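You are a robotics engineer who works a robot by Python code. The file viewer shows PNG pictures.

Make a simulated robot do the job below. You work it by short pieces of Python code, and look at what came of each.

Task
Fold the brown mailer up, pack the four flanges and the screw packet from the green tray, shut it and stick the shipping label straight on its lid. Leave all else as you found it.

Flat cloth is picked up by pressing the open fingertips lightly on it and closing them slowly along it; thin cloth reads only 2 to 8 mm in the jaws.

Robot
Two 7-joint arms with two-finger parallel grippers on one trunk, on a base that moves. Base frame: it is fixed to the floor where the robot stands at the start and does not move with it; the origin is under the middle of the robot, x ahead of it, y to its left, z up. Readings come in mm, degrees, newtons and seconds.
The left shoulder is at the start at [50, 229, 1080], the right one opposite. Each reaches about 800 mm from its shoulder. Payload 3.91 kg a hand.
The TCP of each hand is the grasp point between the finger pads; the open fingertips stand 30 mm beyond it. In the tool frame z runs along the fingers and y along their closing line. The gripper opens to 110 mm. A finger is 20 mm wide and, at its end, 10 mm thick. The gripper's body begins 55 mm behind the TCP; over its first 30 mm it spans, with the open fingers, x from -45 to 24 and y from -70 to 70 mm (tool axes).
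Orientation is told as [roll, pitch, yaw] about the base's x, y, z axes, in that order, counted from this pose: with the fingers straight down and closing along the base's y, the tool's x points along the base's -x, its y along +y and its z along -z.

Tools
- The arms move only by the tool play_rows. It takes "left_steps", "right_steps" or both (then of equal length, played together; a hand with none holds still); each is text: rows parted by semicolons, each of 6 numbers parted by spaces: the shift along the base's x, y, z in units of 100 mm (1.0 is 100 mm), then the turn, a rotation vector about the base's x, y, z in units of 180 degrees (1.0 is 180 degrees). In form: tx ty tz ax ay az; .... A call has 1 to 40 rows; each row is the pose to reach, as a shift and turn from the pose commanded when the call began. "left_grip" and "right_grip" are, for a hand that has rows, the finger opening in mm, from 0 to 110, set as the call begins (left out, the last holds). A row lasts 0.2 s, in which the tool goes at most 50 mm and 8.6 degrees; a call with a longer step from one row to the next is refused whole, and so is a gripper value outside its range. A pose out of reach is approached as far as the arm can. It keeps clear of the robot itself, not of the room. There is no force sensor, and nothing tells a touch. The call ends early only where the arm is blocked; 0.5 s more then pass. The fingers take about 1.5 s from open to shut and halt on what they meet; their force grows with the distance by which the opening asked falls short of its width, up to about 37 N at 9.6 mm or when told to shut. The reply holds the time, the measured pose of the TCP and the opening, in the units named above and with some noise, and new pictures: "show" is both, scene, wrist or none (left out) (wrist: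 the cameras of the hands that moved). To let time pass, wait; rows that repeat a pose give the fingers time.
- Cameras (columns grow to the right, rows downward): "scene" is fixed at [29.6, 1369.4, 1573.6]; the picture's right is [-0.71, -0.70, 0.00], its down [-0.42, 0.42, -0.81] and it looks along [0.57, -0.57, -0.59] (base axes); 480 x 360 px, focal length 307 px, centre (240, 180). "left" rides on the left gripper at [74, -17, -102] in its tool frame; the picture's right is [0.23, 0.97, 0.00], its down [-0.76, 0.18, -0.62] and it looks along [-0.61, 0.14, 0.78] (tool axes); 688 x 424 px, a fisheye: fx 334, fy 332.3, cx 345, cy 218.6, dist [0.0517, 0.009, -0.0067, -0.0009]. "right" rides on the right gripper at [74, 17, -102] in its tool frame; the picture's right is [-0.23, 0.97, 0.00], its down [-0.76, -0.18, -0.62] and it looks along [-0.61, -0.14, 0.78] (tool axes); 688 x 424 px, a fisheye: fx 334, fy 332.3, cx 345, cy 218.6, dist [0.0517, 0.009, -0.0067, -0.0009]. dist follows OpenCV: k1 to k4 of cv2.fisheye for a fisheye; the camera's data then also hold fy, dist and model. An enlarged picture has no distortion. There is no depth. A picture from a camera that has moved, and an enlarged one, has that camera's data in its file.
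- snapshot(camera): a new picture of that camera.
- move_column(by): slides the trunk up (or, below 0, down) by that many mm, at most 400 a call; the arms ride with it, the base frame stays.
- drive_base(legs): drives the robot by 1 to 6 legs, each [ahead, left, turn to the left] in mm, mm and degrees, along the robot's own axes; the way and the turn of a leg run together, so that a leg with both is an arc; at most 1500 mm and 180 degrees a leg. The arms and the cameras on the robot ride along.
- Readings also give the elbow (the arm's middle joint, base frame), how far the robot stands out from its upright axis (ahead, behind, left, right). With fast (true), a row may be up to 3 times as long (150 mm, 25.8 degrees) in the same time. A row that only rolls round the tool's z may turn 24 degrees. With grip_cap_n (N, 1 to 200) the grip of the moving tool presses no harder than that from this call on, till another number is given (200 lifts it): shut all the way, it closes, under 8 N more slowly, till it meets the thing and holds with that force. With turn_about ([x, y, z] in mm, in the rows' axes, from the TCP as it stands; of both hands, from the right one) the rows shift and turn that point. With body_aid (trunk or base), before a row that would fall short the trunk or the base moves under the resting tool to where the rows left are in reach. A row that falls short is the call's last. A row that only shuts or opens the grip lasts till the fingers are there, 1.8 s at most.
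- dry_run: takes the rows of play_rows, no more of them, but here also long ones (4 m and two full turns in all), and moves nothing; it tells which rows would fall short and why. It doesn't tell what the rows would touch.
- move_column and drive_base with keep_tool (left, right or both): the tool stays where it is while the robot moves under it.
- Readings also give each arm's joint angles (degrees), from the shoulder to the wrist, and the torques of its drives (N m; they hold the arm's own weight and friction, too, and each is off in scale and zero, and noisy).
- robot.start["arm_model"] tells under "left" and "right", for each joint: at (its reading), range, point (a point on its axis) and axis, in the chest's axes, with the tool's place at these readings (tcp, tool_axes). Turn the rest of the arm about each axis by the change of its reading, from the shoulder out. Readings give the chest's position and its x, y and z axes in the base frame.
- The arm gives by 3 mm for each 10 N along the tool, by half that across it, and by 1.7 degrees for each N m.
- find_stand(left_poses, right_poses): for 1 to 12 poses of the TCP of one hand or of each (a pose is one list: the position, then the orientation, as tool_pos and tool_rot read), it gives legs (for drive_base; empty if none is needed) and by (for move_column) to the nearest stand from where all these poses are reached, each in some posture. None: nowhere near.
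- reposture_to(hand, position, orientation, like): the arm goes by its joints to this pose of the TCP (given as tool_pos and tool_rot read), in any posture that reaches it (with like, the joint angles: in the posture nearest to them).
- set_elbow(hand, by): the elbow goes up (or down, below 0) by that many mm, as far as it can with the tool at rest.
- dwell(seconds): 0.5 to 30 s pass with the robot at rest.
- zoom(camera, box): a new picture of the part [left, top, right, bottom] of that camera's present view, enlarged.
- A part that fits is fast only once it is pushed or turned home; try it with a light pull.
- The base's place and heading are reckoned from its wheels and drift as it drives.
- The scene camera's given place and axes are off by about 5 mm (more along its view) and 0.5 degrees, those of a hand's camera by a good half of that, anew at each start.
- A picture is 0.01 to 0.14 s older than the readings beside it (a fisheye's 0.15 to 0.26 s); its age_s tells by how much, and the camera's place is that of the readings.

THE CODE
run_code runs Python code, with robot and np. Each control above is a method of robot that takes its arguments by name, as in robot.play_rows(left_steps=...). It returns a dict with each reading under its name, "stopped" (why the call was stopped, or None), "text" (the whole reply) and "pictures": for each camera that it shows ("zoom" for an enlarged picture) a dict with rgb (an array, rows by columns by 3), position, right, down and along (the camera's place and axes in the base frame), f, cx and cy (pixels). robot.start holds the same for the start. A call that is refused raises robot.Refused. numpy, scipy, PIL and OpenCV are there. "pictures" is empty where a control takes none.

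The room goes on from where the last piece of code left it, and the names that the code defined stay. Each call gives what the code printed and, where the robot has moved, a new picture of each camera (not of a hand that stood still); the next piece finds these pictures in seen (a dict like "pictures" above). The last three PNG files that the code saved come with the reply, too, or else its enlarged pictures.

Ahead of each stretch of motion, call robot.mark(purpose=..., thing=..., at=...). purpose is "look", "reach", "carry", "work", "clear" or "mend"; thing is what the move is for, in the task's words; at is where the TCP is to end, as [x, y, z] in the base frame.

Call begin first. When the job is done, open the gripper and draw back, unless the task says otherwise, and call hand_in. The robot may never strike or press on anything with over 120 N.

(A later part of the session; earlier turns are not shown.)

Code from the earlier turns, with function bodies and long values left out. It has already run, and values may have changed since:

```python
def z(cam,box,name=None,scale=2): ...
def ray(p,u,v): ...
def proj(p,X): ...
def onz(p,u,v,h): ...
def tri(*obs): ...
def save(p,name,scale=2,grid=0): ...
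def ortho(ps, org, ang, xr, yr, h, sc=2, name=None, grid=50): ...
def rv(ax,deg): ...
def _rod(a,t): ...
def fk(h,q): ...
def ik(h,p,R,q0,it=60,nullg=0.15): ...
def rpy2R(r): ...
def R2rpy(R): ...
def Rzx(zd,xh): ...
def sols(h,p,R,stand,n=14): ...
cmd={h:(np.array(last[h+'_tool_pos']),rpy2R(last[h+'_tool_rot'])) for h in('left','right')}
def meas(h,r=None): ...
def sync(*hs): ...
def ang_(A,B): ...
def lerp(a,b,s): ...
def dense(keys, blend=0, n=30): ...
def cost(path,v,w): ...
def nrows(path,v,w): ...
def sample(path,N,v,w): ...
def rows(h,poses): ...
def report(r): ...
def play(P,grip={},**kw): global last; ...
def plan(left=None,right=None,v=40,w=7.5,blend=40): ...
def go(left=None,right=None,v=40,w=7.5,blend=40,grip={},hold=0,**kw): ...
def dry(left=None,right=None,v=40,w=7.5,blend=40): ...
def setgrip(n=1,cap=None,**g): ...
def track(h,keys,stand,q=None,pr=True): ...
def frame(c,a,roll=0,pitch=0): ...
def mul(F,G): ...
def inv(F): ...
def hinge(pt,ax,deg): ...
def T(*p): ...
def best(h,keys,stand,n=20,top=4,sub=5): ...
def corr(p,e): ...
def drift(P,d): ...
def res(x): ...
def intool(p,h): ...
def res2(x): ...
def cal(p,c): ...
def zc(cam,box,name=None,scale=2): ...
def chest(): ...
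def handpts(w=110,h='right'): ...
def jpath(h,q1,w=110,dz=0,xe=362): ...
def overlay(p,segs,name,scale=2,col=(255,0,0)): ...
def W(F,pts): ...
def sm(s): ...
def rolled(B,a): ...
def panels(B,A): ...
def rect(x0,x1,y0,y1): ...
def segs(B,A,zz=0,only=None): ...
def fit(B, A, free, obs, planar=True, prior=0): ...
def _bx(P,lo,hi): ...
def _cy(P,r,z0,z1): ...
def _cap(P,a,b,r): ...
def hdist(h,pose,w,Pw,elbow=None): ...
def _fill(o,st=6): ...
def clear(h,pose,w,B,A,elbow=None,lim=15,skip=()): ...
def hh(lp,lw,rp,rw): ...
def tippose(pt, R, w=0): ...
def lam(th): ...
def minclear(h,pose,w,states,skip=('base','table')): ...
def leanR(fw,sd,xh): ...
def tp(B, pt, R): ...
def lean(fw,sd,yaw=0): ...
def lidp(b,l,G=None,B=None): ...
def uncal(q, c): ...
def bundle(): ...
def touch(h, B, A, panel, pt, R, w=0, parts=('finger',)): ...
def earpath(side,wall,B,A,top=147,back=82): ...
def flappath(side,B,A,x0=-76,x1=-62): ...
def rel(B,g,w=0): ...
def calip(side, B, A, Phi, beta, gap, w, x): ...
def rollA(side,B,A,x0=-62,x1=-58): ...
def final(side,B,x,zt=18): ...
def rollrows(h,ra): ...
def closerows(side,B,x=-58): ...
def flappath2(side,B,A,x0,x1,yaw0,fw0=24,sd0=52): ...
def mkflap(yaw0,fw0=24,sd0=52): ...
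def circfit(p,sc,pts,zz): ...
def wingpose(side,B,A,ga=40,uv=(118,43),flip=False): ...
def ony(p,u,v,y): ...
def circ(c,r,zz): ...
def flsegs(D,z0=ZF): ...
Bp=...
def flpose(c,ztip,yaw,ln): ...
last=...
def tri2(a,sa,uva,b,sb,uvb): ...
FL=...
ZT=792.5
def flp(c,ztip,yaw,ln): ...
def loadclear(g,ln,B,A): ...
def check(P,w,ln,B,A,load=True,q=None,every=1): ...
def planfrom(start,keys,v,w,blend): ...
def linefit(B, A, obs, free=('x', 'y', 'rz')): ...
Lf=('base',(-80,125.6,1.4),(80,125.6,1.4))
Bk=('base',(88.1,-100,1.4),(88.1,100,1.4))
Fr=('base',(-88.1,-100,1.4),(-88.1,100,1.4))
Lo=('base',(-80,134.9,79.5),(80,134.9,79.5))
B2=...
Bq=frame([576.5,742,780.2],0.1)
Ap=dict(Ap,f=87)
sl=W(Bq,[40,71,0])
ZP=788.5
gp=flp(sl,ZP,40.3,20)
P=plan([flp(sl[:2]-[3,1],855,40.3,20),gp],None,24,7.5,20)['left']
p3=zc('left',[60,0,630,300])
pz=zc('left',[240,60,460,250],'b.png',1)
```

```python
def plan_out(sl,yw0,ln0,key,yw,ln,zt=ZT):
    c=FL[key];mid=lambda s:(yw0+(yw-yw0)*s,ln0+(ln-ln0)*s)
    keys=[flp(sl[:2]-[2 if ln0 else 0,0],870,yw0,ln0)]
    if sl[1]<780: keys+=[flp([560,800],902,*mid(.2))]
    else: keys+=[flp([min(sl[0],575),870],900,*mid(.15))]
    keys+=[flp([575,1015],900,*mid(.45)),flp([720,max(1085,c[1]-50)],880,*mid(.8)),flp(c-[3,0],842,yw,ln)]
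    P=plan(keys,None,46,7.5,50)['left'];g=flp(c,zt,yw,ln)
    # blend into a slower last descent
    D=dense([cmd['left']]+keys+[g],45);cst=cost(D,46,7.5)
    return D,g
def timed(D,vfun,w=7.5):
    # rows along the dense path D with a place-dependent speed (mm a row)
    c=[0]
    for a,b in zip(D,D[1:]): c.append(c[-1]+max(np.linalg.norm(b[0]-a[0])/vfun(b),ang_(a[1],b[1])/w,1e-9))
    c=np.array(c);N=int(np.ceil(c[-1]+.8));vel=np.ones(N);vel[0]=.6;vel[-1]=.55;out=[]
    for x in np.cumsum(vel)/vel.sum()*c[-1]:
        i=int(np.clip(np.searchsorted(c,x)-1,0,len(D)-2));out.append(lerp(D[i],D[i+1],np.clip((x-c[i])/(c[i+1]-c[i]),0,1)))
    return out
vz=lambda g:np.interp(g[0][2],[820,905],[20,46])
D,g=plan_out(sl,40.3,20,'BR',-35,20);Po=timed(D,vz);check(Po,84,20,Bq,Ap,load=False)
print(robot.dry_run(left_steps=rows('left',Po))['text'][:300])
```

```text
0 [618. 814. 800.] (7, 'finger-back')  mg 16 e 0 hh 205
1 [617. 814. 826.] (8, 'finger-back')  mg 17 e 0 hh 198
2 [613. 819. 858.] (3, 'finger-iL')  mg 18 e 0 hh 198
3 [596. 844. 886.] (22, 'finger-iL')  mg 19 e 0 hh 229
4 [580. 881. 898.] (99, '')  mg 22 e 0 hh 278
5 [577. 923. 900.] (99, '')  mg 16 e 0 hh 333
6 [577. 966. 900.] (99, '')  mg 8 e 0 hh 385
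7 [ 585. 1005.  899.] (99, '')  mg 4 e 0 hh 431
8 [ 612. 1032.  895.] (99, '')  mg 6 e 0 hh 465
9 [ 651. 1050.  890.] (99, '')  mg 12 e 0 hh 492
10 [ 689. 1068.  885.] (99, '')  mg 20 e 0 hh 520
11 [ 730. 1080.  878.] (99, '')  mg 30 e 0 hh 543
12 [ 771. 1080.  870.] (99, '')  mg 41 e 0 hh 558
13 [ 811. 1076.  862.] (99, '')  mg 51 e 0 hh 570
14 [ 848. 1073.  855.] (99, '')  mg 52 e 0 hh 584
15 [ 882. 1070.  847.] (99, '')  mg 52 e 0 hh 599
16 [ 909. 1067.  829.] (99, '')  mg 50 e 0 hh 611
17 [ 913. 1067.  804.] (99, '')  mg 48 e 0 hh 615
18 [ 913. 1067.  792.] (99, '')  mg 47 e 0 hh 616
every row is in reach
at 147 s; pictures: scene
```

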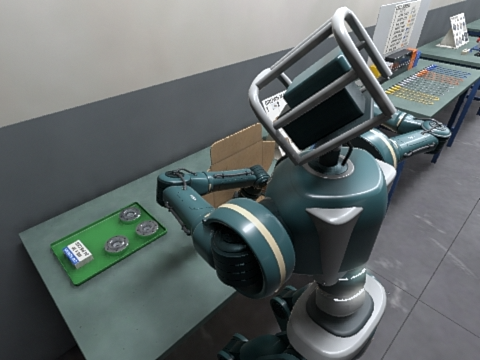

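```python
def plan_out(sl,yw0,ln0,c,yw,ln,zt=ZT):
    mid=lambda s:(yw0+(yw-yw0)*s,ln0+(ln-ln0)*s)
    keys=[flp(sl[:2]-[8 if ln0 else 0,3 if sl[1]>780 else -3],905,yw0,ln0)]
    keys+=[flp([585,1020],902,*mid(.45)),flp([725,max(1085,c[1]-50)],880,*mid(.8)),flp(c-[3,0],850,yw,ln)]
    g=flp(c,zt,yw,ln)
    return dense([cmd['left']]+keys+[g],40),g
D,g=plan_out(sl,40.3,20,FL['BR'],-35,20);Po=timed(D,vz);check(Po,84,20,Bq,Ap,load=False)
r=robot.dry_run(left_steps=rows('left',Po));print(r['text'][:300])
mc=min(min(clear('left',x,84,Bq,Ap,lim=50,skip=('table','base')).values() or [50]) for x in D[::5]);print(mc)
if mc>=6 and 'every row' in r['text']:
    robot.mark(purpose='clear',thing='first flange',at=[round(float(x)) for x in cmd['left'][0]])
    setgrip(n=1,left=84)
    robot.mark(purpose='reach',thing='back-right flange in the green tray',at=[round(float(x)) for x in g[0]])
    play({'left':Po})
    pr=zc('right',[145,0,405,290]);overlay(pr,segs(Bp,Ap),'c.png',1.3)
```

```text
0 [617. 814. 801.] (7, 'finger-back')  mg 16 e 0 hh 205
1 [615. 813. 827.] (9, 'finger-iL')  mg 16 e 0 hh 197
2 [613. 812. 862.] (11, 'finger-iL')  mg 17 e 0 hh 189
3 [609. 828. 900.] (20, 'finger-lid')  mg 18 e 0 hh 209
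4 [604. 870. 904.] (29, 'finger-lid')  mg 22 e 0 hh 262
5 [599. 913. 904.] (99, '')  mg 21 e 0 hh 317
6 [594. 956. 903.] (99, '')  mg 13 e 0 hh 373
7 [592. 998. 902.] (99, '')  mg 6 e 0 hh 422
8 [ 609. 1029.  899.] (99, '')  mg 6 e 0 hh 460
9 [ 646. 1047.  893.] (99, '')  mg 12 e 0 hh 487
10 [ 685. 1065.  887.] (99, '')  mg 19 e 0 hh 515
11 [ 725. 1079.  880.] (99, '')  mg 29 e 0 hh 541
12 [ 768. 1080.  873.] (99, '')  mg 40 e 0 hh 557
13 [ 810. 1077.  866.] (99, '')  mg 51 e 0 hh 570
14 [ 849. 1073.  860.] (99, '')  mg 51 e 0 hh 585
15 [ 887. 1069.  853.] (99, '')  mg 51 e 0 hh 600
16 [ 911. 1067.  830.] (99, '')  mg 50 e 0 hh 612
17 [ 913. 1067.  804.] (99, '')  mg 48 e 0 hh 615
18 [ 913. 1067.  792.] (99, '')  mg 47 e 0 hh 616
every row is in reach
6
t 147.4 stopped None
  left [610.6 807.1 817.3] err [ 0.5 -0.6  0.6] 0.0deg w 84.3 q [  81   -8 -107   90   68  -90  143]
  right [ 514.8  482.6 1009.6] err [ 0.1  0.1 -0.1] 0.1deg w 40.2 q [104 109 -97 114 128 -94 -80]
t 151.7 stopped None
  left [ 904.6 1074.1  821.9] err [-0.2  1.   1.2] 0.3deg w 84.3 q [  80   24 -100   49   96  -54  -11]
  right [ 514.8  482.6 1009.6] err [ 0.1  0.1 -0.1] 0.1deg w 40.2 q [105 109 -98 114 128 -94 -80]
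at 152 s; pictures: scene, left, c.png
```

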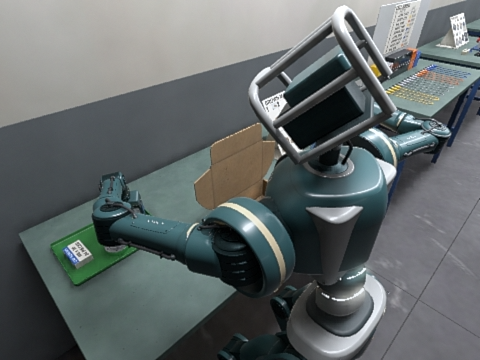

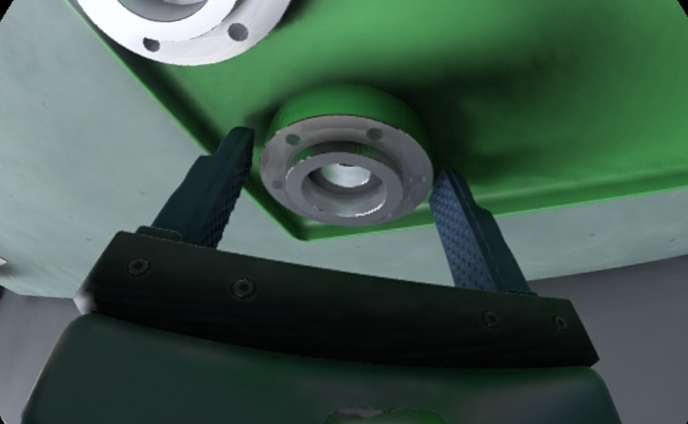

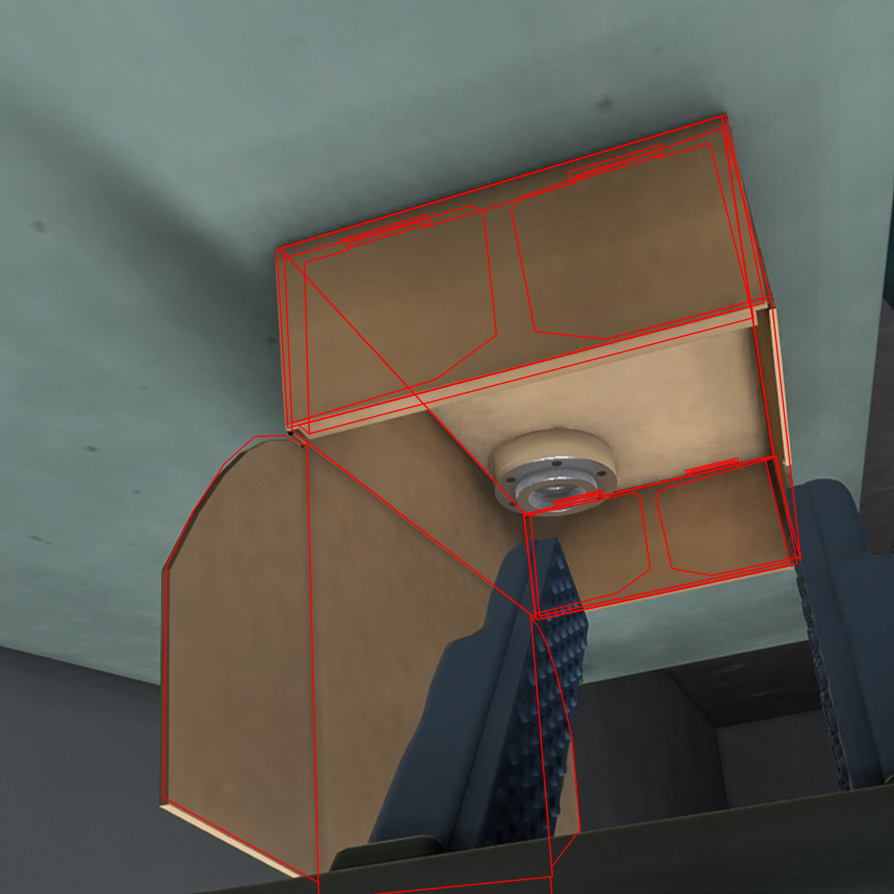

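```python
def plan_in(c,yw,ln,sl,yw1,stop=True):
    m=lambda s:yw+(yw1-yw)*s
    keys=[flp(c-[4,0],852,yw,ln),flp([725,max(1090,c[1]-60)],890,m(.2),ln),flp([min(580,sl[0]+20),1020],902,m(.5),ln)]
    if sl[0]>590: keys+=[flp([575,sl[1]+70],900,m(.9),ln)]
    keys+=[flp(sl[:2]-[10 if sl[0]>590 else 0,0],888,yw1,ln)]
    return dense([cmd['left']]+keys,55)
sl=W(Bq,[40,-71,0])
D=plan_in(FL['BR'],-35,20,sl,-40);Pc=timed(D,vz)
check(Pc,75,20,Bq,Ap,every=2)
r=robot.dry_run(left_steps=rows('left',Pc+[flp(sl,ZP,-40,20)]));print(r['text'][:300])
if 'every row' in r['text']:
    setgrip(n=1,left=0)
    if 72<last['left_width']<78:
        robot.mark(purpose='carry',thing='second flange, into the mailer',at=[round(float(x)) for x in flp(sl,ZP,-40,20)[0]])
        play({'left':Pc})
        p3=zc('left',[60,0,630,300]);overlay(p3,segs(Bq,Ap),'a.png',1.5)
```

```text
0 [ 912. 1067.  806.] (99, '') (259, 'wL') mg 48 e 0 hh 614
2 [ 877. 1071.  856.] (99, '') (218, 'wL') mg 52 e 0 hh 598
4 [ 795. 1081.  876.] (99, '') (160, 'wL') mg 49 e 0 hh 570
6 [ 706. 1076.  891.] (99, '') (113, 'wL') mg 27 e 0 hh 539
8 [ 623. 1038.  899.] (99, '') (81, 'wL') mg 9 e 0 hh 489
10 [581. 963. 902.] (99, '') (59, 'wL') mg 4 e 0 hh 412
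12 [579. 871. 901.] (99, '') (33, 'iL') mg 14 e 0 hh 321
14 [578. 780. 900.] (99, '') (54, 'lid') mg 28 e 0 hh 231
16 [598. 692. 892.] (99, '') (33, 'lid') mg 13 e 0 hh 144
17 [608. 670. 888.] (22, 'finger-lid') (23, 'lid') mg 9 e 0 hh 124
every row is in reach
t 152.7 stopped None
  left [ 904.6 1072.8  820.8] err [-0.2 -0.3  0.1] 0.3deg w 74.8 q [  80   24 -100   49   96  -54  -11]
  right [ 514.9  482.6 1009.6] err [ 0.2  0.1 -0.1] 0.1deg w 40.2 q [105 109 -98 114 128 -94 -80]
t 156.9 stopped None
  left [599.5 675.8 915.8] err [-0.8 -0.6 -0.4] 0.4deg w 74.6 q [ 89 -15 -97  87  71 -74  66]
  right [ 515.   482.6 1009.6] err [ 0.3  0.1 -0.1] 0.2deg w 40.2 q [106 109 -98 114 128 -94 -80]
at 157 s; pictures: scene, left, a.png
```

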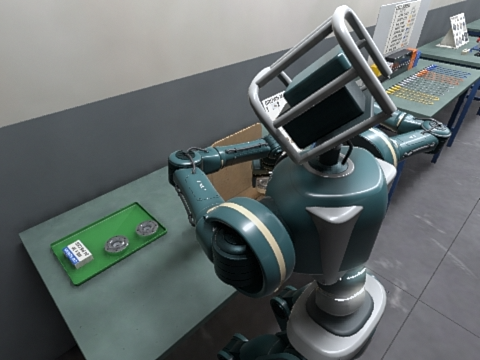

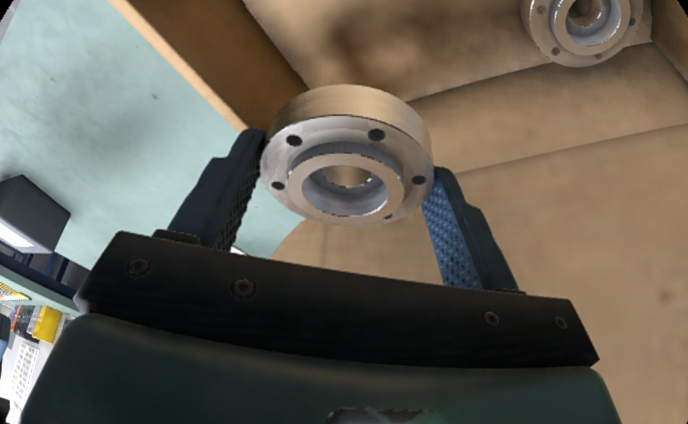

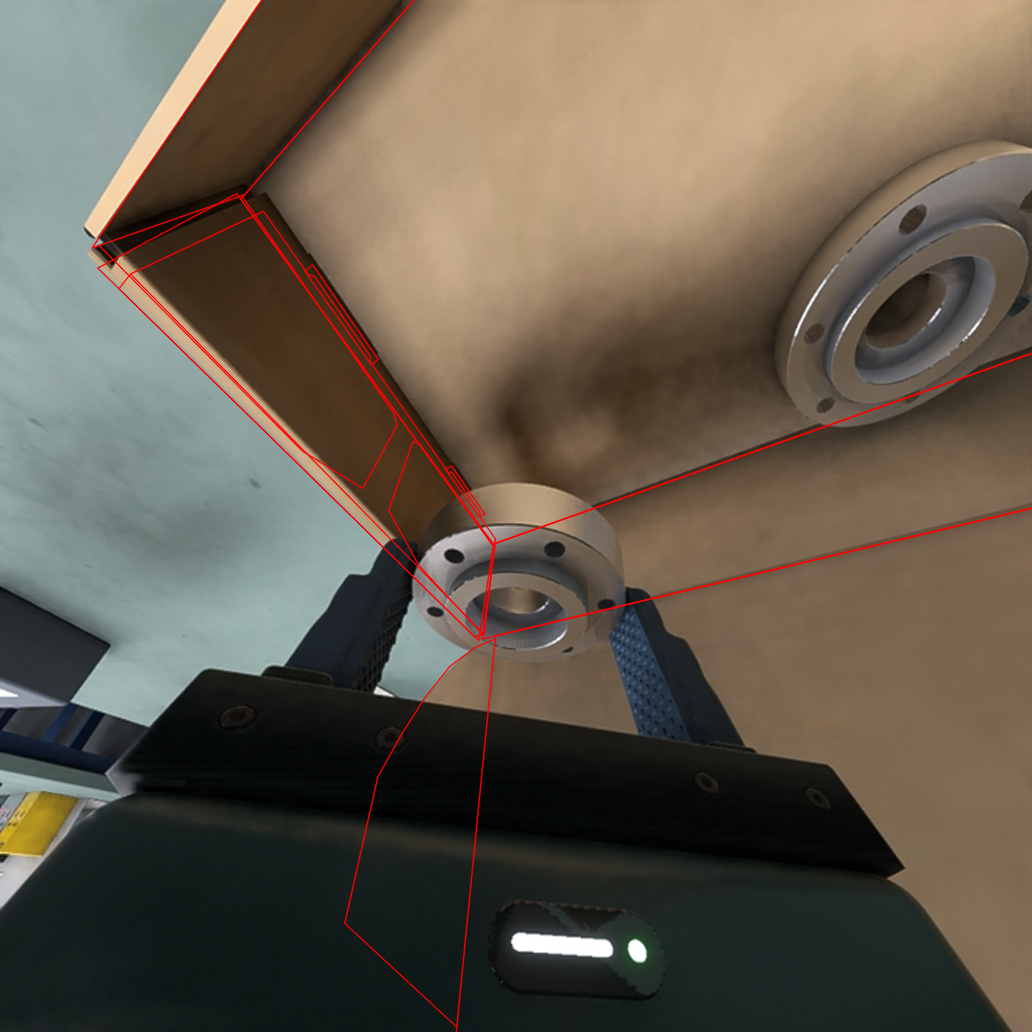

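```python
Bq=frame([574.5,742.5,780.2],0.2)
sl=W(Bq,[40.5,-71,0]);gp=flp(sl,ZP,-40,20)
P=plan([flp(sl[:2]-[3,0],855,-40,20),gp],None,24,7.5,20)['left']
play({'left':P})
print(meas('left')[0]+30*meas('left')[1][:,2])
p3=zc('left',[60,0,630,300]);overlay(p3,segs(Bq,Ap),'a.png',1.2)
D,g=plan_out(sl,-40,20,FL['FL'],-30,0);Po=timed(D,vz)
r=robot.dry_run(left_steps=rows('left',Po));print(r['text'][:300])
mc=min(min(clear('left',x,84,Bq,Ap,lim=50,skip=('table','base')).values() or [50]) for x in D[::5]);print(mc)
check(Po,84,0,Bq,Ap,load=False,every=2)
if mc>=5 and 'every row' in r['text'] and np.linalg.norm(meas('left')[0]-gp[0])<4:
    robot.mark(purpose='clear',thing='second flange',at=[round(float(x)) for x in cmd['left'][0]])
    setgrip(n=1,left=84)
    robot.mark(purpose='reach',thing='front-left flange in the green tray',at=[round(float(x)) for x in g[0]])
    play({'left':Po})
    pr=zc('right',[145,0,405,290]);overlay(pr,segs(Bp,Ap),'c.png',1.3)
```

```text
t 158.5 stopped None
  left [609.6 676.5 820.2] err [ 0.7 -0.5  3.5] 0.2deg w 74.8 q [  80  -16 -107   80   63  -65   65]
  right [ 514.6  483.  1010. ] err [-0.1  0.5  0.3] 0.0deg w 40.2 q [105 109 -98 114 128 -94 -80]
[617.43 669.79 792.03]
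every row is in reach
6
0 [616. 671. 801.] (7, 'finger-back')  mg 8 e 0 hh 144
2 [612. 672. 862.] (11, 'finger-iR')  mg 9 e 0 hh 132
4 [605. 733. 904.] (21, 'finger-lid')  mg 20 e 0 hh 183
6 [599. 823. 904.] (27, 'finger-lid')  mg 28 e 0 hh 269
8 [593. 912. 903.] (99, '')  mg 17 e 0 hh 356
10 [ 590. 1002.  902.] (99, '')  mg 10 e 0 hh 442
12 [ 649. 1065.  892.] (99, '')  mg 22 e 0 hh 508
14 [ 720. 1116.  880.] (99, '')  mg 34 e 0 hh 572
16 [ 788. 1158.  856.] (99, '')  mg 33 e 0 hh 633
18 [ 810. 1171.  804.] (99, '')  mg 36 e 0 hh 655
19 [ 811. 1171.  792.] (99, '')  mg 37 e 0 hh 656
t 159.1 stopped None
  left [608.5 675.3 815.6] err [-0.4 -1.7 -1.1] 0.2deg w 83.8 q [  79  -16 -107   80   63  -65   65]
  right [ 514.7  482.6 1009.6] err [ 0.   0.1 -0.1] 0.0deg w 40.2 q [105 109 -98 114 128 -94 -80]
t 163.5 stopped None
  left [ 810.4 1170.9  823.6] err [-0.6  0.3  1.1] 0.3deg w 83.8 q [  82   39 -101   66   91  -73   -2]
  right [ 514.8  482.6 1009.6] err [ 0.1  0.1 -0.1] 0.0deg w 40.2 q [106 109 -98 114 128 -94 -80]
at 163 s; pictures: scene, left, a.png, c.png
```

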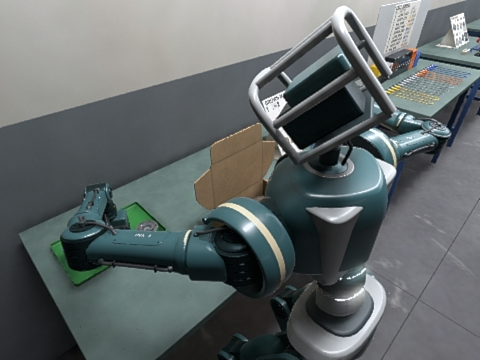

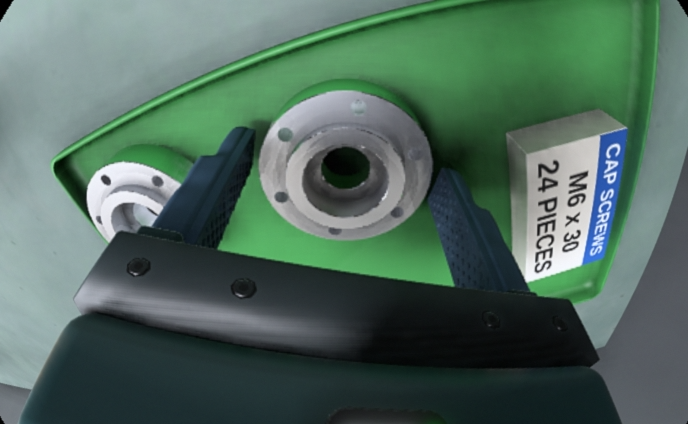

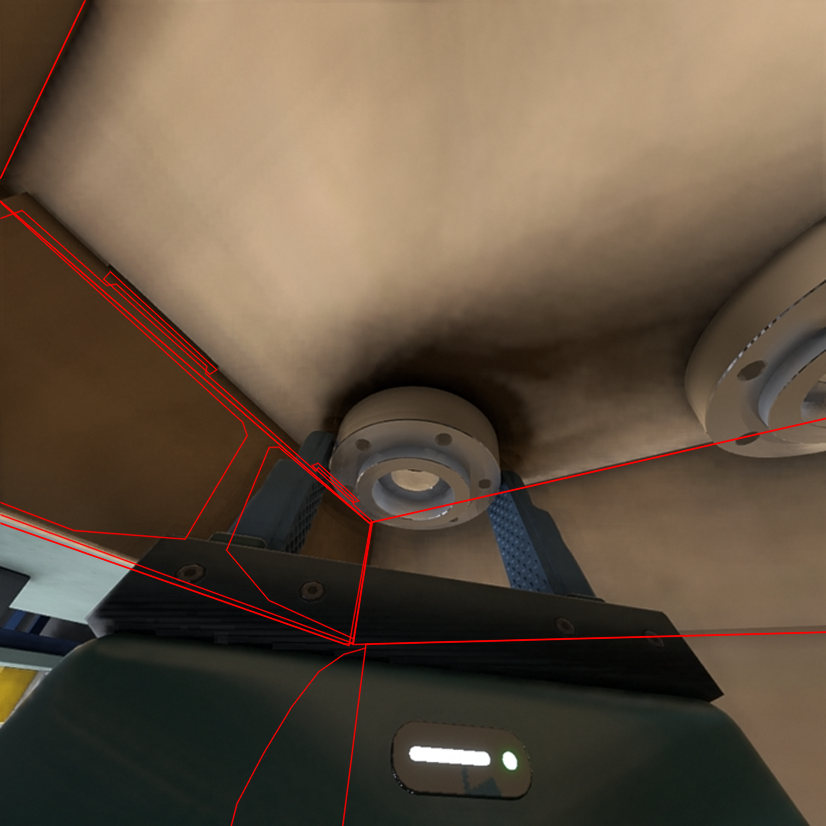

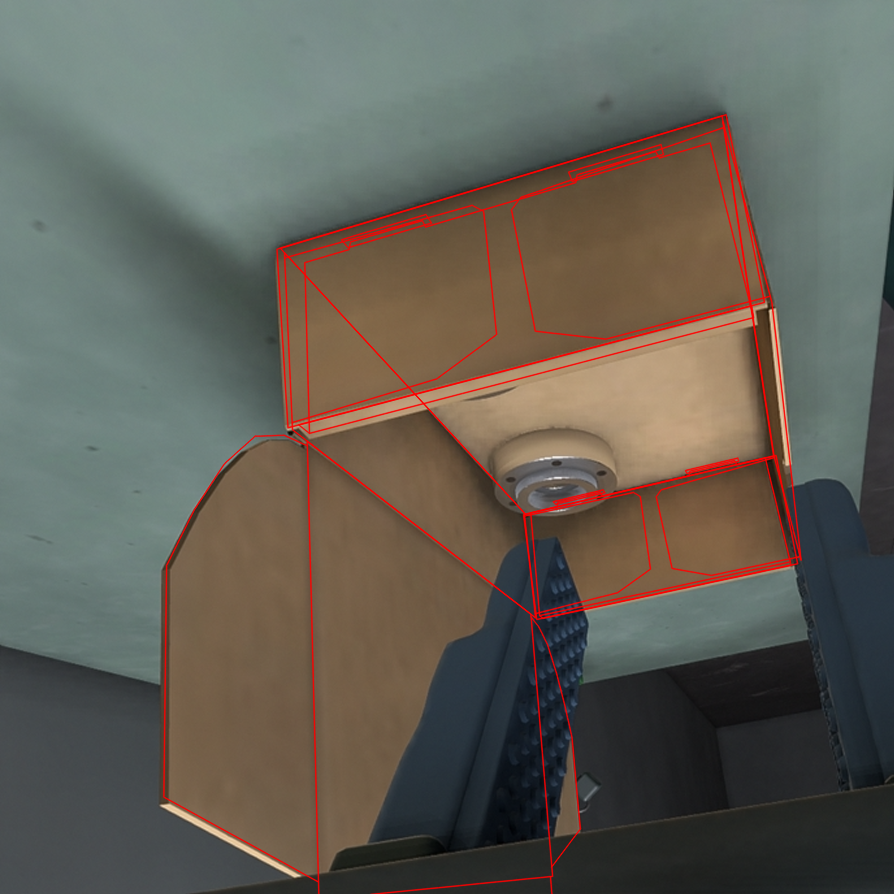

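```python
ZP=790.5
sl=W(Bq,[-38,70.5,0])
D=plan_in(FL['FL'],-30,0,sl,-40);Pc=timed(D,vz)
check(Pc,75,0,Bq,Ap,every=2)
r=robot.dry_run(left_steps=rows('left',Pc+[flp(sl,ZP,-40,0)]));print(r['text'][:300])
if 'every row' in r['text']:
    setgrip(n=1,left=0)
    if 72<last['left_width']<78:
        robot.mark(purpose='carry',thing='third flange, into the mailer',at=[round(float(x)) for x in flp(sl,ZP,-40,0)[0]])
        play({'left':Pc})
        p3=zc('left',[60,0,630,300]);overlay(p3,segs(Bq,Ap)+[circ(sl,37.5,803)],'a.png',1.5)
```

```text
0 [ 810. 1171.  806.] (99, '') (262, 'wL') mg 39 e 0 hh 655
2 [ 784. 1154.  861.] (99, '') (218, 'wL') mg 32 e 0 hh 627
4 [ 716. 1107.  888.] (99, '') (144, 'wL') mg 29 e 0 hh 560
6 [ 638. 1064.  896.] (99, '') (97, 'wL') mg 25 e 0 hh 500
8 [ 567. 1012.  900.] (99, '') (91, 'wL') mg 13 e 0 hh 442
10 [547. 926. 896.] (99, '') (31, 'rL') mg 18 e 0 hh 357
12 [539. 837. 890.] (29, 'finger-iL') (22, 'iL') mg 30 e 0 hh 269
13 [536. 813. 888.] (99, '') (28, 'front') mg 25 e 0 hh 245
every row is in reach
t 164.4 stopped None
  left [ 810.7 1170.6  823.7] err [-0.3  0.   1.2] 0.2deg w 75.2 q [  82   38 -101   66   91  -73   -2]
  right [ 514.9  482.6 1009.6] err [ 0.2  0.1 -0.1] 0.0deg w 40.2 q [106 109 -98 114 128 -94 -80]
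t 167.7 stopped None
  left [537.9 813.9 918.1] err [1.6 1.  0.1] 0.4deg w 75.2 q [ 94   2 -98 110  91 -82  68]
  right [ 514.9  482.8 1010. ] err [0.2 0.3 0.3] 0.0deg w 40.2 q [104 109 -96 114 129 -94 -80]
at 168 s; pictures: scene, left, a.png
```

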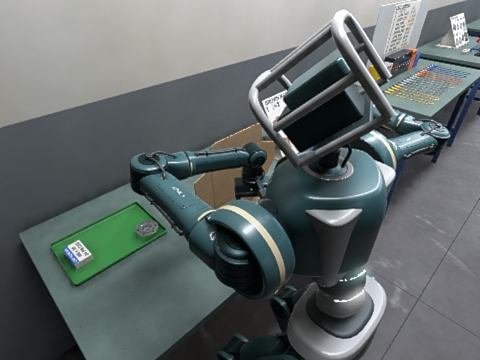

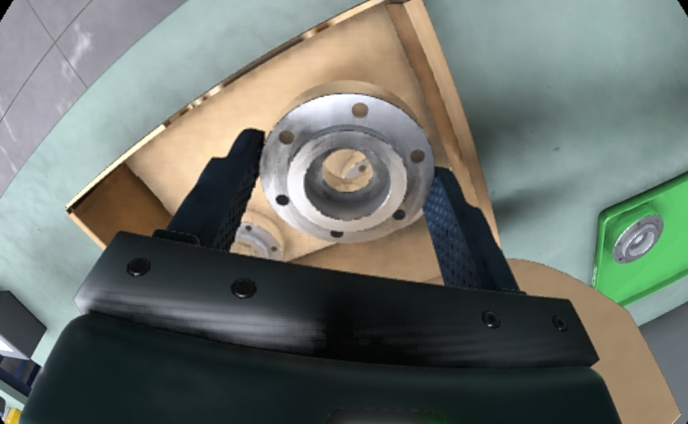

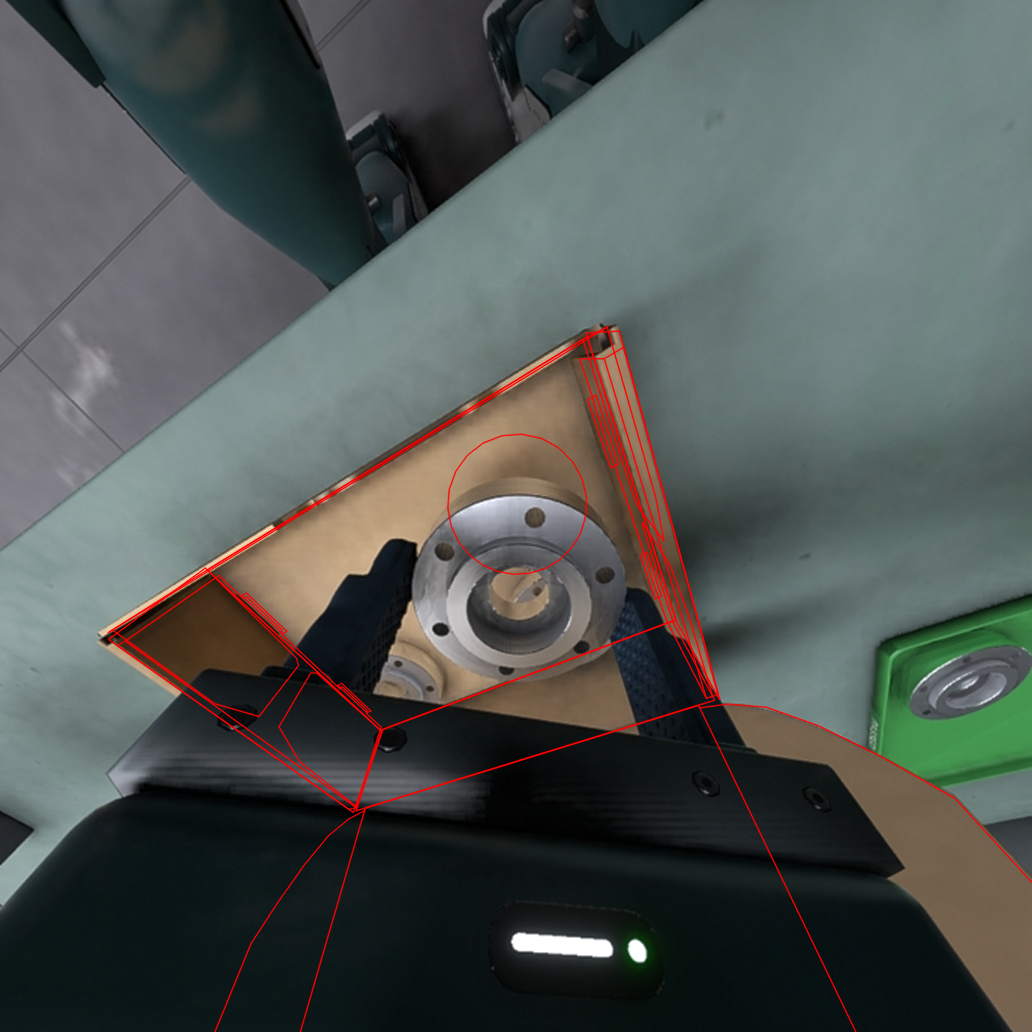

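```python
sl=np.array([535.6,811.6,0]);gp=flp(sl,ZP,-40,0)
P=plan([gp],None,24,7.5,20)['left']
play({'left':P})
print(meas('left')[0]+30*meas('left')[1][:,2])
p3=zc('left',[60,0,630,300]);overlay(p3,segs(Bq,Ap),'a.png',1.2)
D,g=plan_out(sl,-40,0,FL['FR'],-50,0);Po=timed(D,vz)
r=robot.dry_run(left_steps=rows('left',Po));print(r['text'][:300])
mc=min(min(clear('left',x,83,Bq,Ap,lim=50,skip=('table','base')).values() or [50]) for x in D[::5]);print(mc)
check(Po,83,0,Bq,Ap,load=False,every=2)
if mc>=3 and 'every row' in r['text'] and np.linalg.norm(meas('left')[0]-gp[0])<4:
    robot.mark(purpose='clear',thing='third flange',at=[round(float(x)) for x in cmd['left'][0]])
    setgrip(n=1,left=83)
    robot.mark(purpose='reach',thing='last flange in the green tray',at=[round(float(x)) for x in g[0]])
    play({'left':Po})
    pr=zc('right',[145,0,405,290]);overlay(pr,segs(Bp,Ap),'c.png',1.3)
```

```text
t 169.1 stopped None
  left [536.1 812.1 821.5] err [0.5 0.5 1. ] 0.4deg w 75.2 q [  84    0 -108  105   80  -74   68]
  right [ 514.8  482.8 1009.4] err [ 0.1  0.3 -0.3] 0.1deg w 40.2 q [104 109 -97 114 128 -93 -80]
[535.99 812.13 791.5 ]
every row is in reach
7
0 [536. 811. 804.] (8, 'finger-front')  mg 23 e 0 hh 248
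2 [536. 810. 869.] (16, 'finger-iL')  mg 24 e 0 hh 242
4 [551. 876. 904.] (99, '')  mg 26 e 0 hh 308
6 [572. 964. 903.] (99, '')  mg 18 e 0 hh 396
8 [ 619. 1036.  897.] (99, '')  mg 22 e 0 hh 472
10 [ 699. 1073.  884.] (99, '')  mg 32 e 0 hh 523
12 [ 780. 1067.  858.] (99, '')  mg 33 e 0 hh 544
14 [ 805. 1060.  804.] (99, '')  mg 37 e 0 hh 549
15 [ 805. 1060.  792.] (99, '')  mg 37 e 0 hh 551
t 169.7 stopped None
  left [536.5 810.8 819.6] err [ 0.9 -0.8 -0.9] 0.2deg w 83.1 q [  84    0 -109  104   79  -74   67]
  right [ 514.8  482.6 1009.6] err [ 0.1  0.1 -0.1] 0.0deg w 40.2 q [104 109 -97 114 128 -93 -80]
t 173.3 stopped None
  left [ 805.3 1061.   822.1] err [ 0.   0.7 -0.4] 0.1deg w 83.1 q [  82   28 -101   69   89  -74   -8]
  right [ 514.8  482.6 1009.8] err [0.1 0.1 0.1] 0.1deg w 40.2 q [104 109 -97 114 129 -94 -80]
at 173 s; pictures: scene, left, a.png, c.png
```

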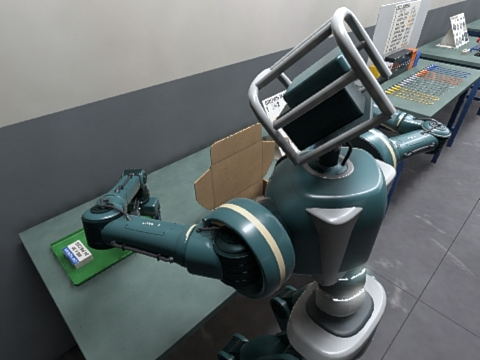

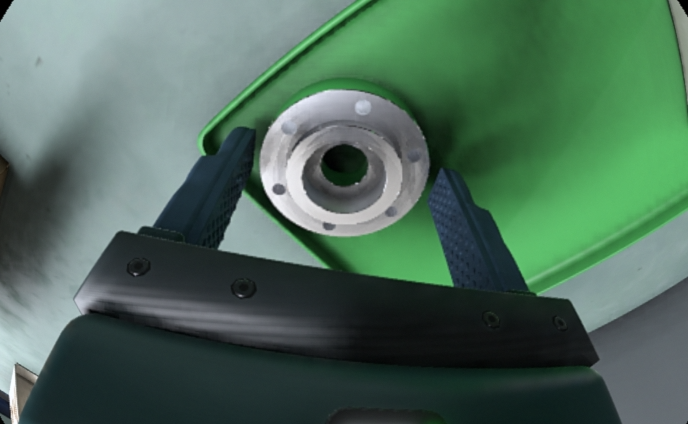

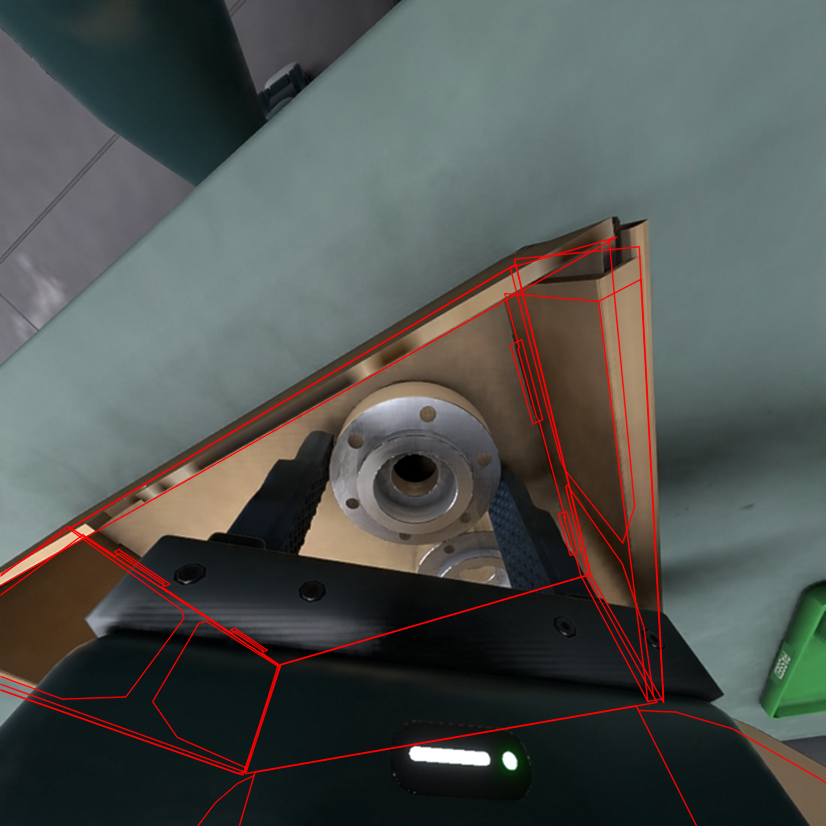

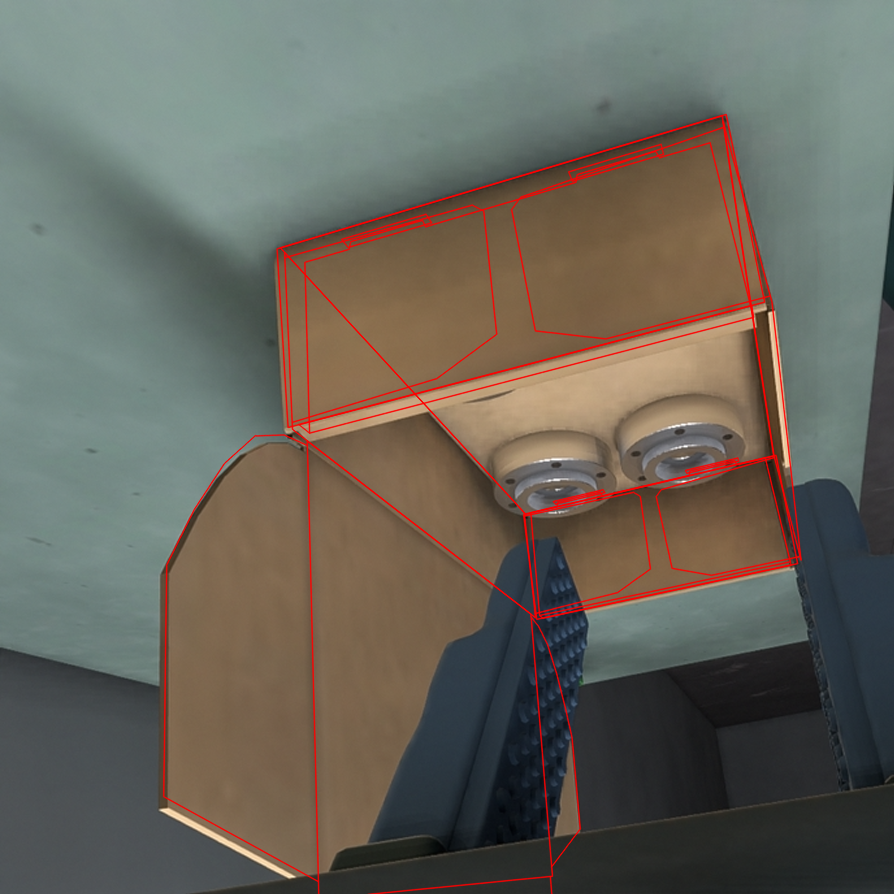

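```python
sl=np.array([537,671.0,0]);gp=flp(sl,ZP,-40,0)
def plan_in2(c,yw,ln,sl,yw1,gp):
    m=lambda s:yw+(yw1-yw)*s
    keys=[flp(c-[4,0],856,yw,ln),flp([715,max(1085,c[1]-60)],890,m(.2),ln),flp([565,1015],902,m(.5),ln),flp(sl[:2],905,yw1,ln),gp]
    return dense([cmd['left']]+keys,36)
D=plan_in2(FL['FR'],-50,0,sl,-40,gp);Pc=timed(D,lambda g:np.interp(g[0][2],[840,925],[20,46]))
check(Pc,75,0,Bq,Ap,every=1)
r=robot.dry_run(left_steps=rows('left',Pc));print(r['text'][:300])
```

```text
0 [ 805. 1060.  804.] (99, '') (179, 'wL') mg 38 e 0 hh 549
1 [ 803. 1060.  825.] (99, '') (169, 'wL') mg 36 e 0 hh 547
2 [ 794. 1063.  851.] (99, '') (156, 'wL') mg 33 e 0 hh 545
3 [ 766. 1070.  870.] (99, '') (138, 'wL') mg 31 e 0 hh 542
4 [ 731. 1079.  883.] (99, '') (124, 'wL') mg 29 e 0 hh 538
5 [ 690. 1073.  892.] (99, '') (106, 'wL') mg 29 e 0 hh 521
6 [ 650. 1055.  895.] (99, '') (87, 'wL') mg 28 e 0 hh 495
7 [ 610. 1036.  898.] (99, '') (81, 'wL') mg 20 e 0 hh 472
8 [ 574. 1012.  901.] (99, '') (85, 'wL') mg 14 e 0 hh 445
9 [561. 970. 902.] (99, '') (66, 'rL') mg 15 e 0 hh 403
10 [558. 926. 903.] (99, '') (37, 'rL') mg 20 e 0 hh 359
11 [554. 882. 903.] (99, '') (36, 'iL') mg 25 e 0 hh 314
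12 [551. 837. 904.] (99, '') (36, 'iL') mg 30 e 0 hh 270
13 [547. 793. 904.] (99, '') (47, 'front') mg 22 e 0 hh 225
14 [543. 749. 904.] (99, '') (45, 'front') mg 14 e 0 hh 181
15 [540. 705. 905.] (99, '') (43, 'front') mg 6 e 0 hh 137
16 [537. 672. 881.] (25, 'finger-iR') (23, 'front') mg 0 e 6 hh 105
17 [537. 671. 847.] (12, 'finger-iR') (16, 'front') mg 0 e 12 hh 104
18 [537. 671. 821.] (8, 'finger-iR') (15, 'front') mg 0 e 12 hh 108
19 [537. 671. 801.] (8, 'finger-iR') (14, 'front') mg 0 e 11 hh 114
20 [537. 671. 790.] (8, 'finger-iR') (13, 'front') mg 0 e 9 hh 113
every row is in reach
at 173 s; pictures: scene
```

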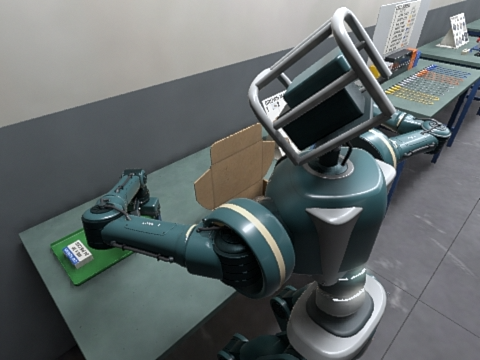

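```python
D=plan_in(FL['FR'],-50,0,sl,-40);Pc=timed(D,vz)
setgrip(n=1,left=0)
if 72<last['left_width']<78:
    robot.mark(purpose='carry',thing='fourth flange, into the mailer',at=[round(float(x)) for x in gp[0]])
    play({'left':Pc})
    p3=zc('left',[60,0,630,300]);overlay(p3,segs(Bq,Ap)+[circ(sl,37.5,803)],'a.png',1.5)
    print(robot.dry_run(left_steps=rows('left',plan([gp],None,24,7.5,20)['left']))['text'][:300])
```

```text
t 174.2 stopped None
  left [ 805.6 1060.7  822.1] err [ 0.3  0.4 -0.4] 0.1deg w 75.4 q [  82   28 -101   68   89  -74   -8]
  right [ 514.9  482.6 1009.6] err [ 0.2  0.1 -0.1] 0.1deg w 40.2 q [104 109 -97 114 129 -94 -80]
t 177.9 stopped None
  left [535.7 672.8 918.2] err [-1.3  1.8  0.2] 0.1deg w 75.4 q [ 90 -23 -96  78  91 -85  61]
  right [ 515.   482.7 1009.6] err [ 0.3  0.2 -0.1] 0.1deg w 40.2 q [105 109 -98 114 128 -93 -81]
every row is in reach
at 178 s; pictures: scene, left, a.png
```

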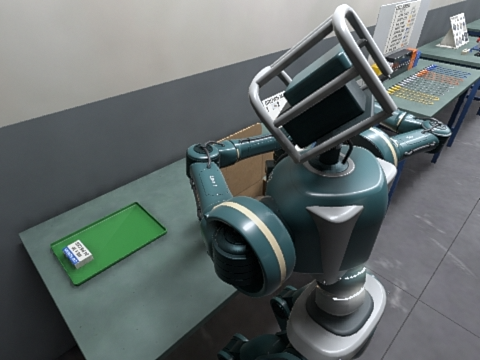

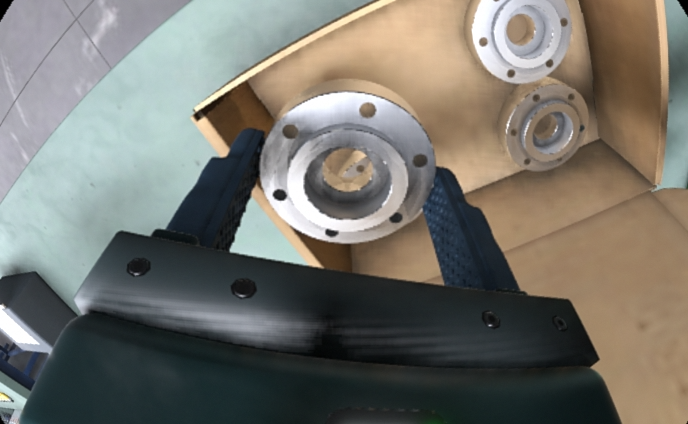

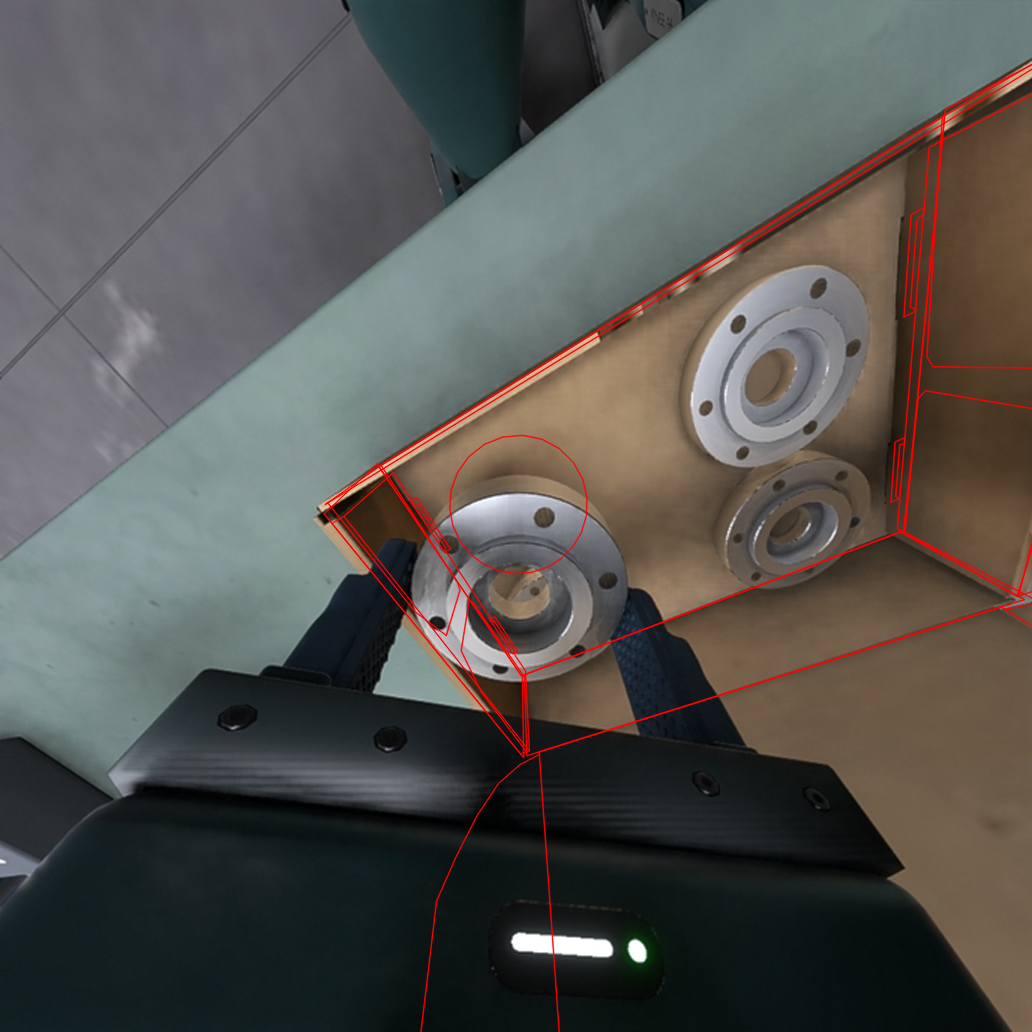

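```python
sl=np.array([537,668.8,0]);gp=flp(sl,ZP,-40,0)
play({'left':plan([gp],None,24,7.5,20)['left']})
print(meas('left')[0]+30*meas('left')[1][:,2])
p3=zc('left',[60,0,630,300]);overlay(p3,segs(Bq,Ap),'a.png',1.2)
PK=np.array([861.9,1277.1])
D,g=plan_out(sl,-40,0,PK,3,15,793.5);Po=timed(D,vz)
r=robot.dry_run(left_steps=rows('left',Po));print(r['text'][:300])
mc=min(min(clear('left',x,83,Bq,Ap,lim=50,skip=('table','base')).values() or [50]) for x in D[::5]);print(mc)
check(Po,83,0,Bq,Ap,load=False,every=2)
k=int(np.argmax([x[0][1]>1240 for x in Po]));print(k,len(Po))
```

```text
t 179.3 stopped None
  left [537.2 669.4 820.8] err [0.2 0.6 0.3] 0.1deg w 75.4 q [ 67 -23 -94  72  68 -88  56]
  right [ 514.9  482.6 1009.8] err [0.2 0.1 0.1] 0.1deg w 40.2 q [105 109 -97 114 128 -94 -80]
[537.24 669.37 790.8 ]
every row is in reach
3
0 [537. 669. 804.] (3, 'finger-iR')  mg 0 e 6 hh 112
2 [537. 671. 872.] (15, 'finger-iR')  mg 0 e 3 hh 104
4 [547. 745. 904.] (99, '')  mg 14 e 0 hh 176
6 [560. 836. 904.] (99, '')  mg 31 e 0 hh 267
8 [573. 927. 903.] (99, '')  mg 18 e 0 hh 359
10 [ 590. 1018.  901.] (99, '')  mg 11 e 0 hh 451
12 [ 638. 1096.  894.] (99, '')  mg 17 e 0 hh 536
14 [ 690. 1173.  886.] (99, '')  mg 29 e 0 hh 621
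16 [ 754. 1237.  874.] (99, '')  mg 42 e 0 hh 691
18 [ 833. 1267.  856.] (99, '')  mg 45 e 0 hh 736
20 [ 863. 1277.  806.] (99, '')  mg 50 e 0 hh 754
21 [ 863. 1277.  794.] (99, '')  mg 51 e 0 hh 756
17 22
at 179 s; pictures: scene, left, a.png
```

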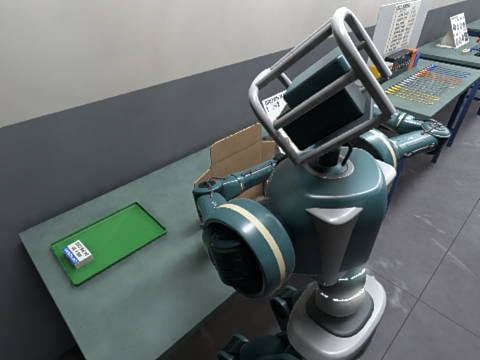

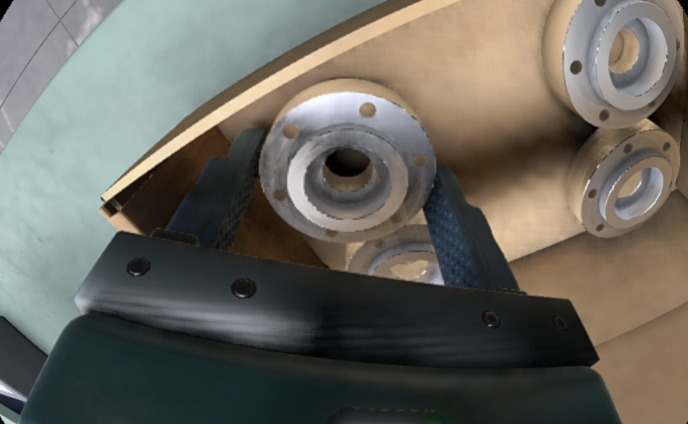

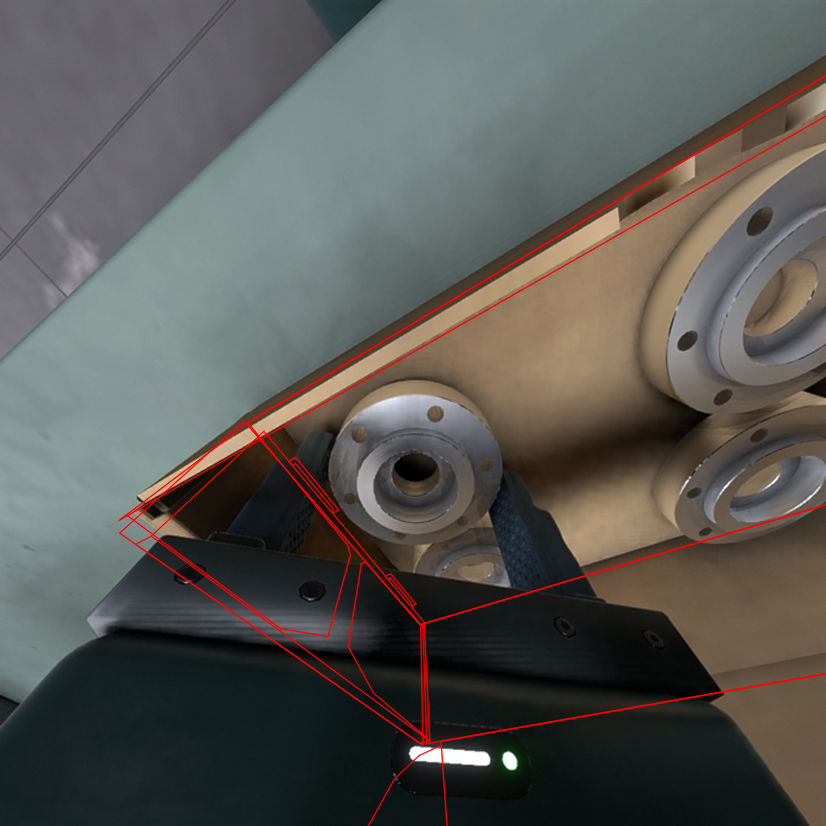

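```python
pr=zc('right',[145,0,405,290]);overlay(pr,segs(Bp,Ap),'c.png',1.3)
pz=zc('left',[70,70,330,280]);overlay(pz,segs(Bq,Ap),'a.png',1.3)
print(last['left_elbow'],last['left_joint torques'],chest())
```

```text
[548.9, 970.1, 1028.3] [9.23, -4.91, 5.61, 0.89, 0.0, 0.22, -0.08] [ 246.9  881.8 1136.1]
at 179 s; pictures: c.png, a.png
```

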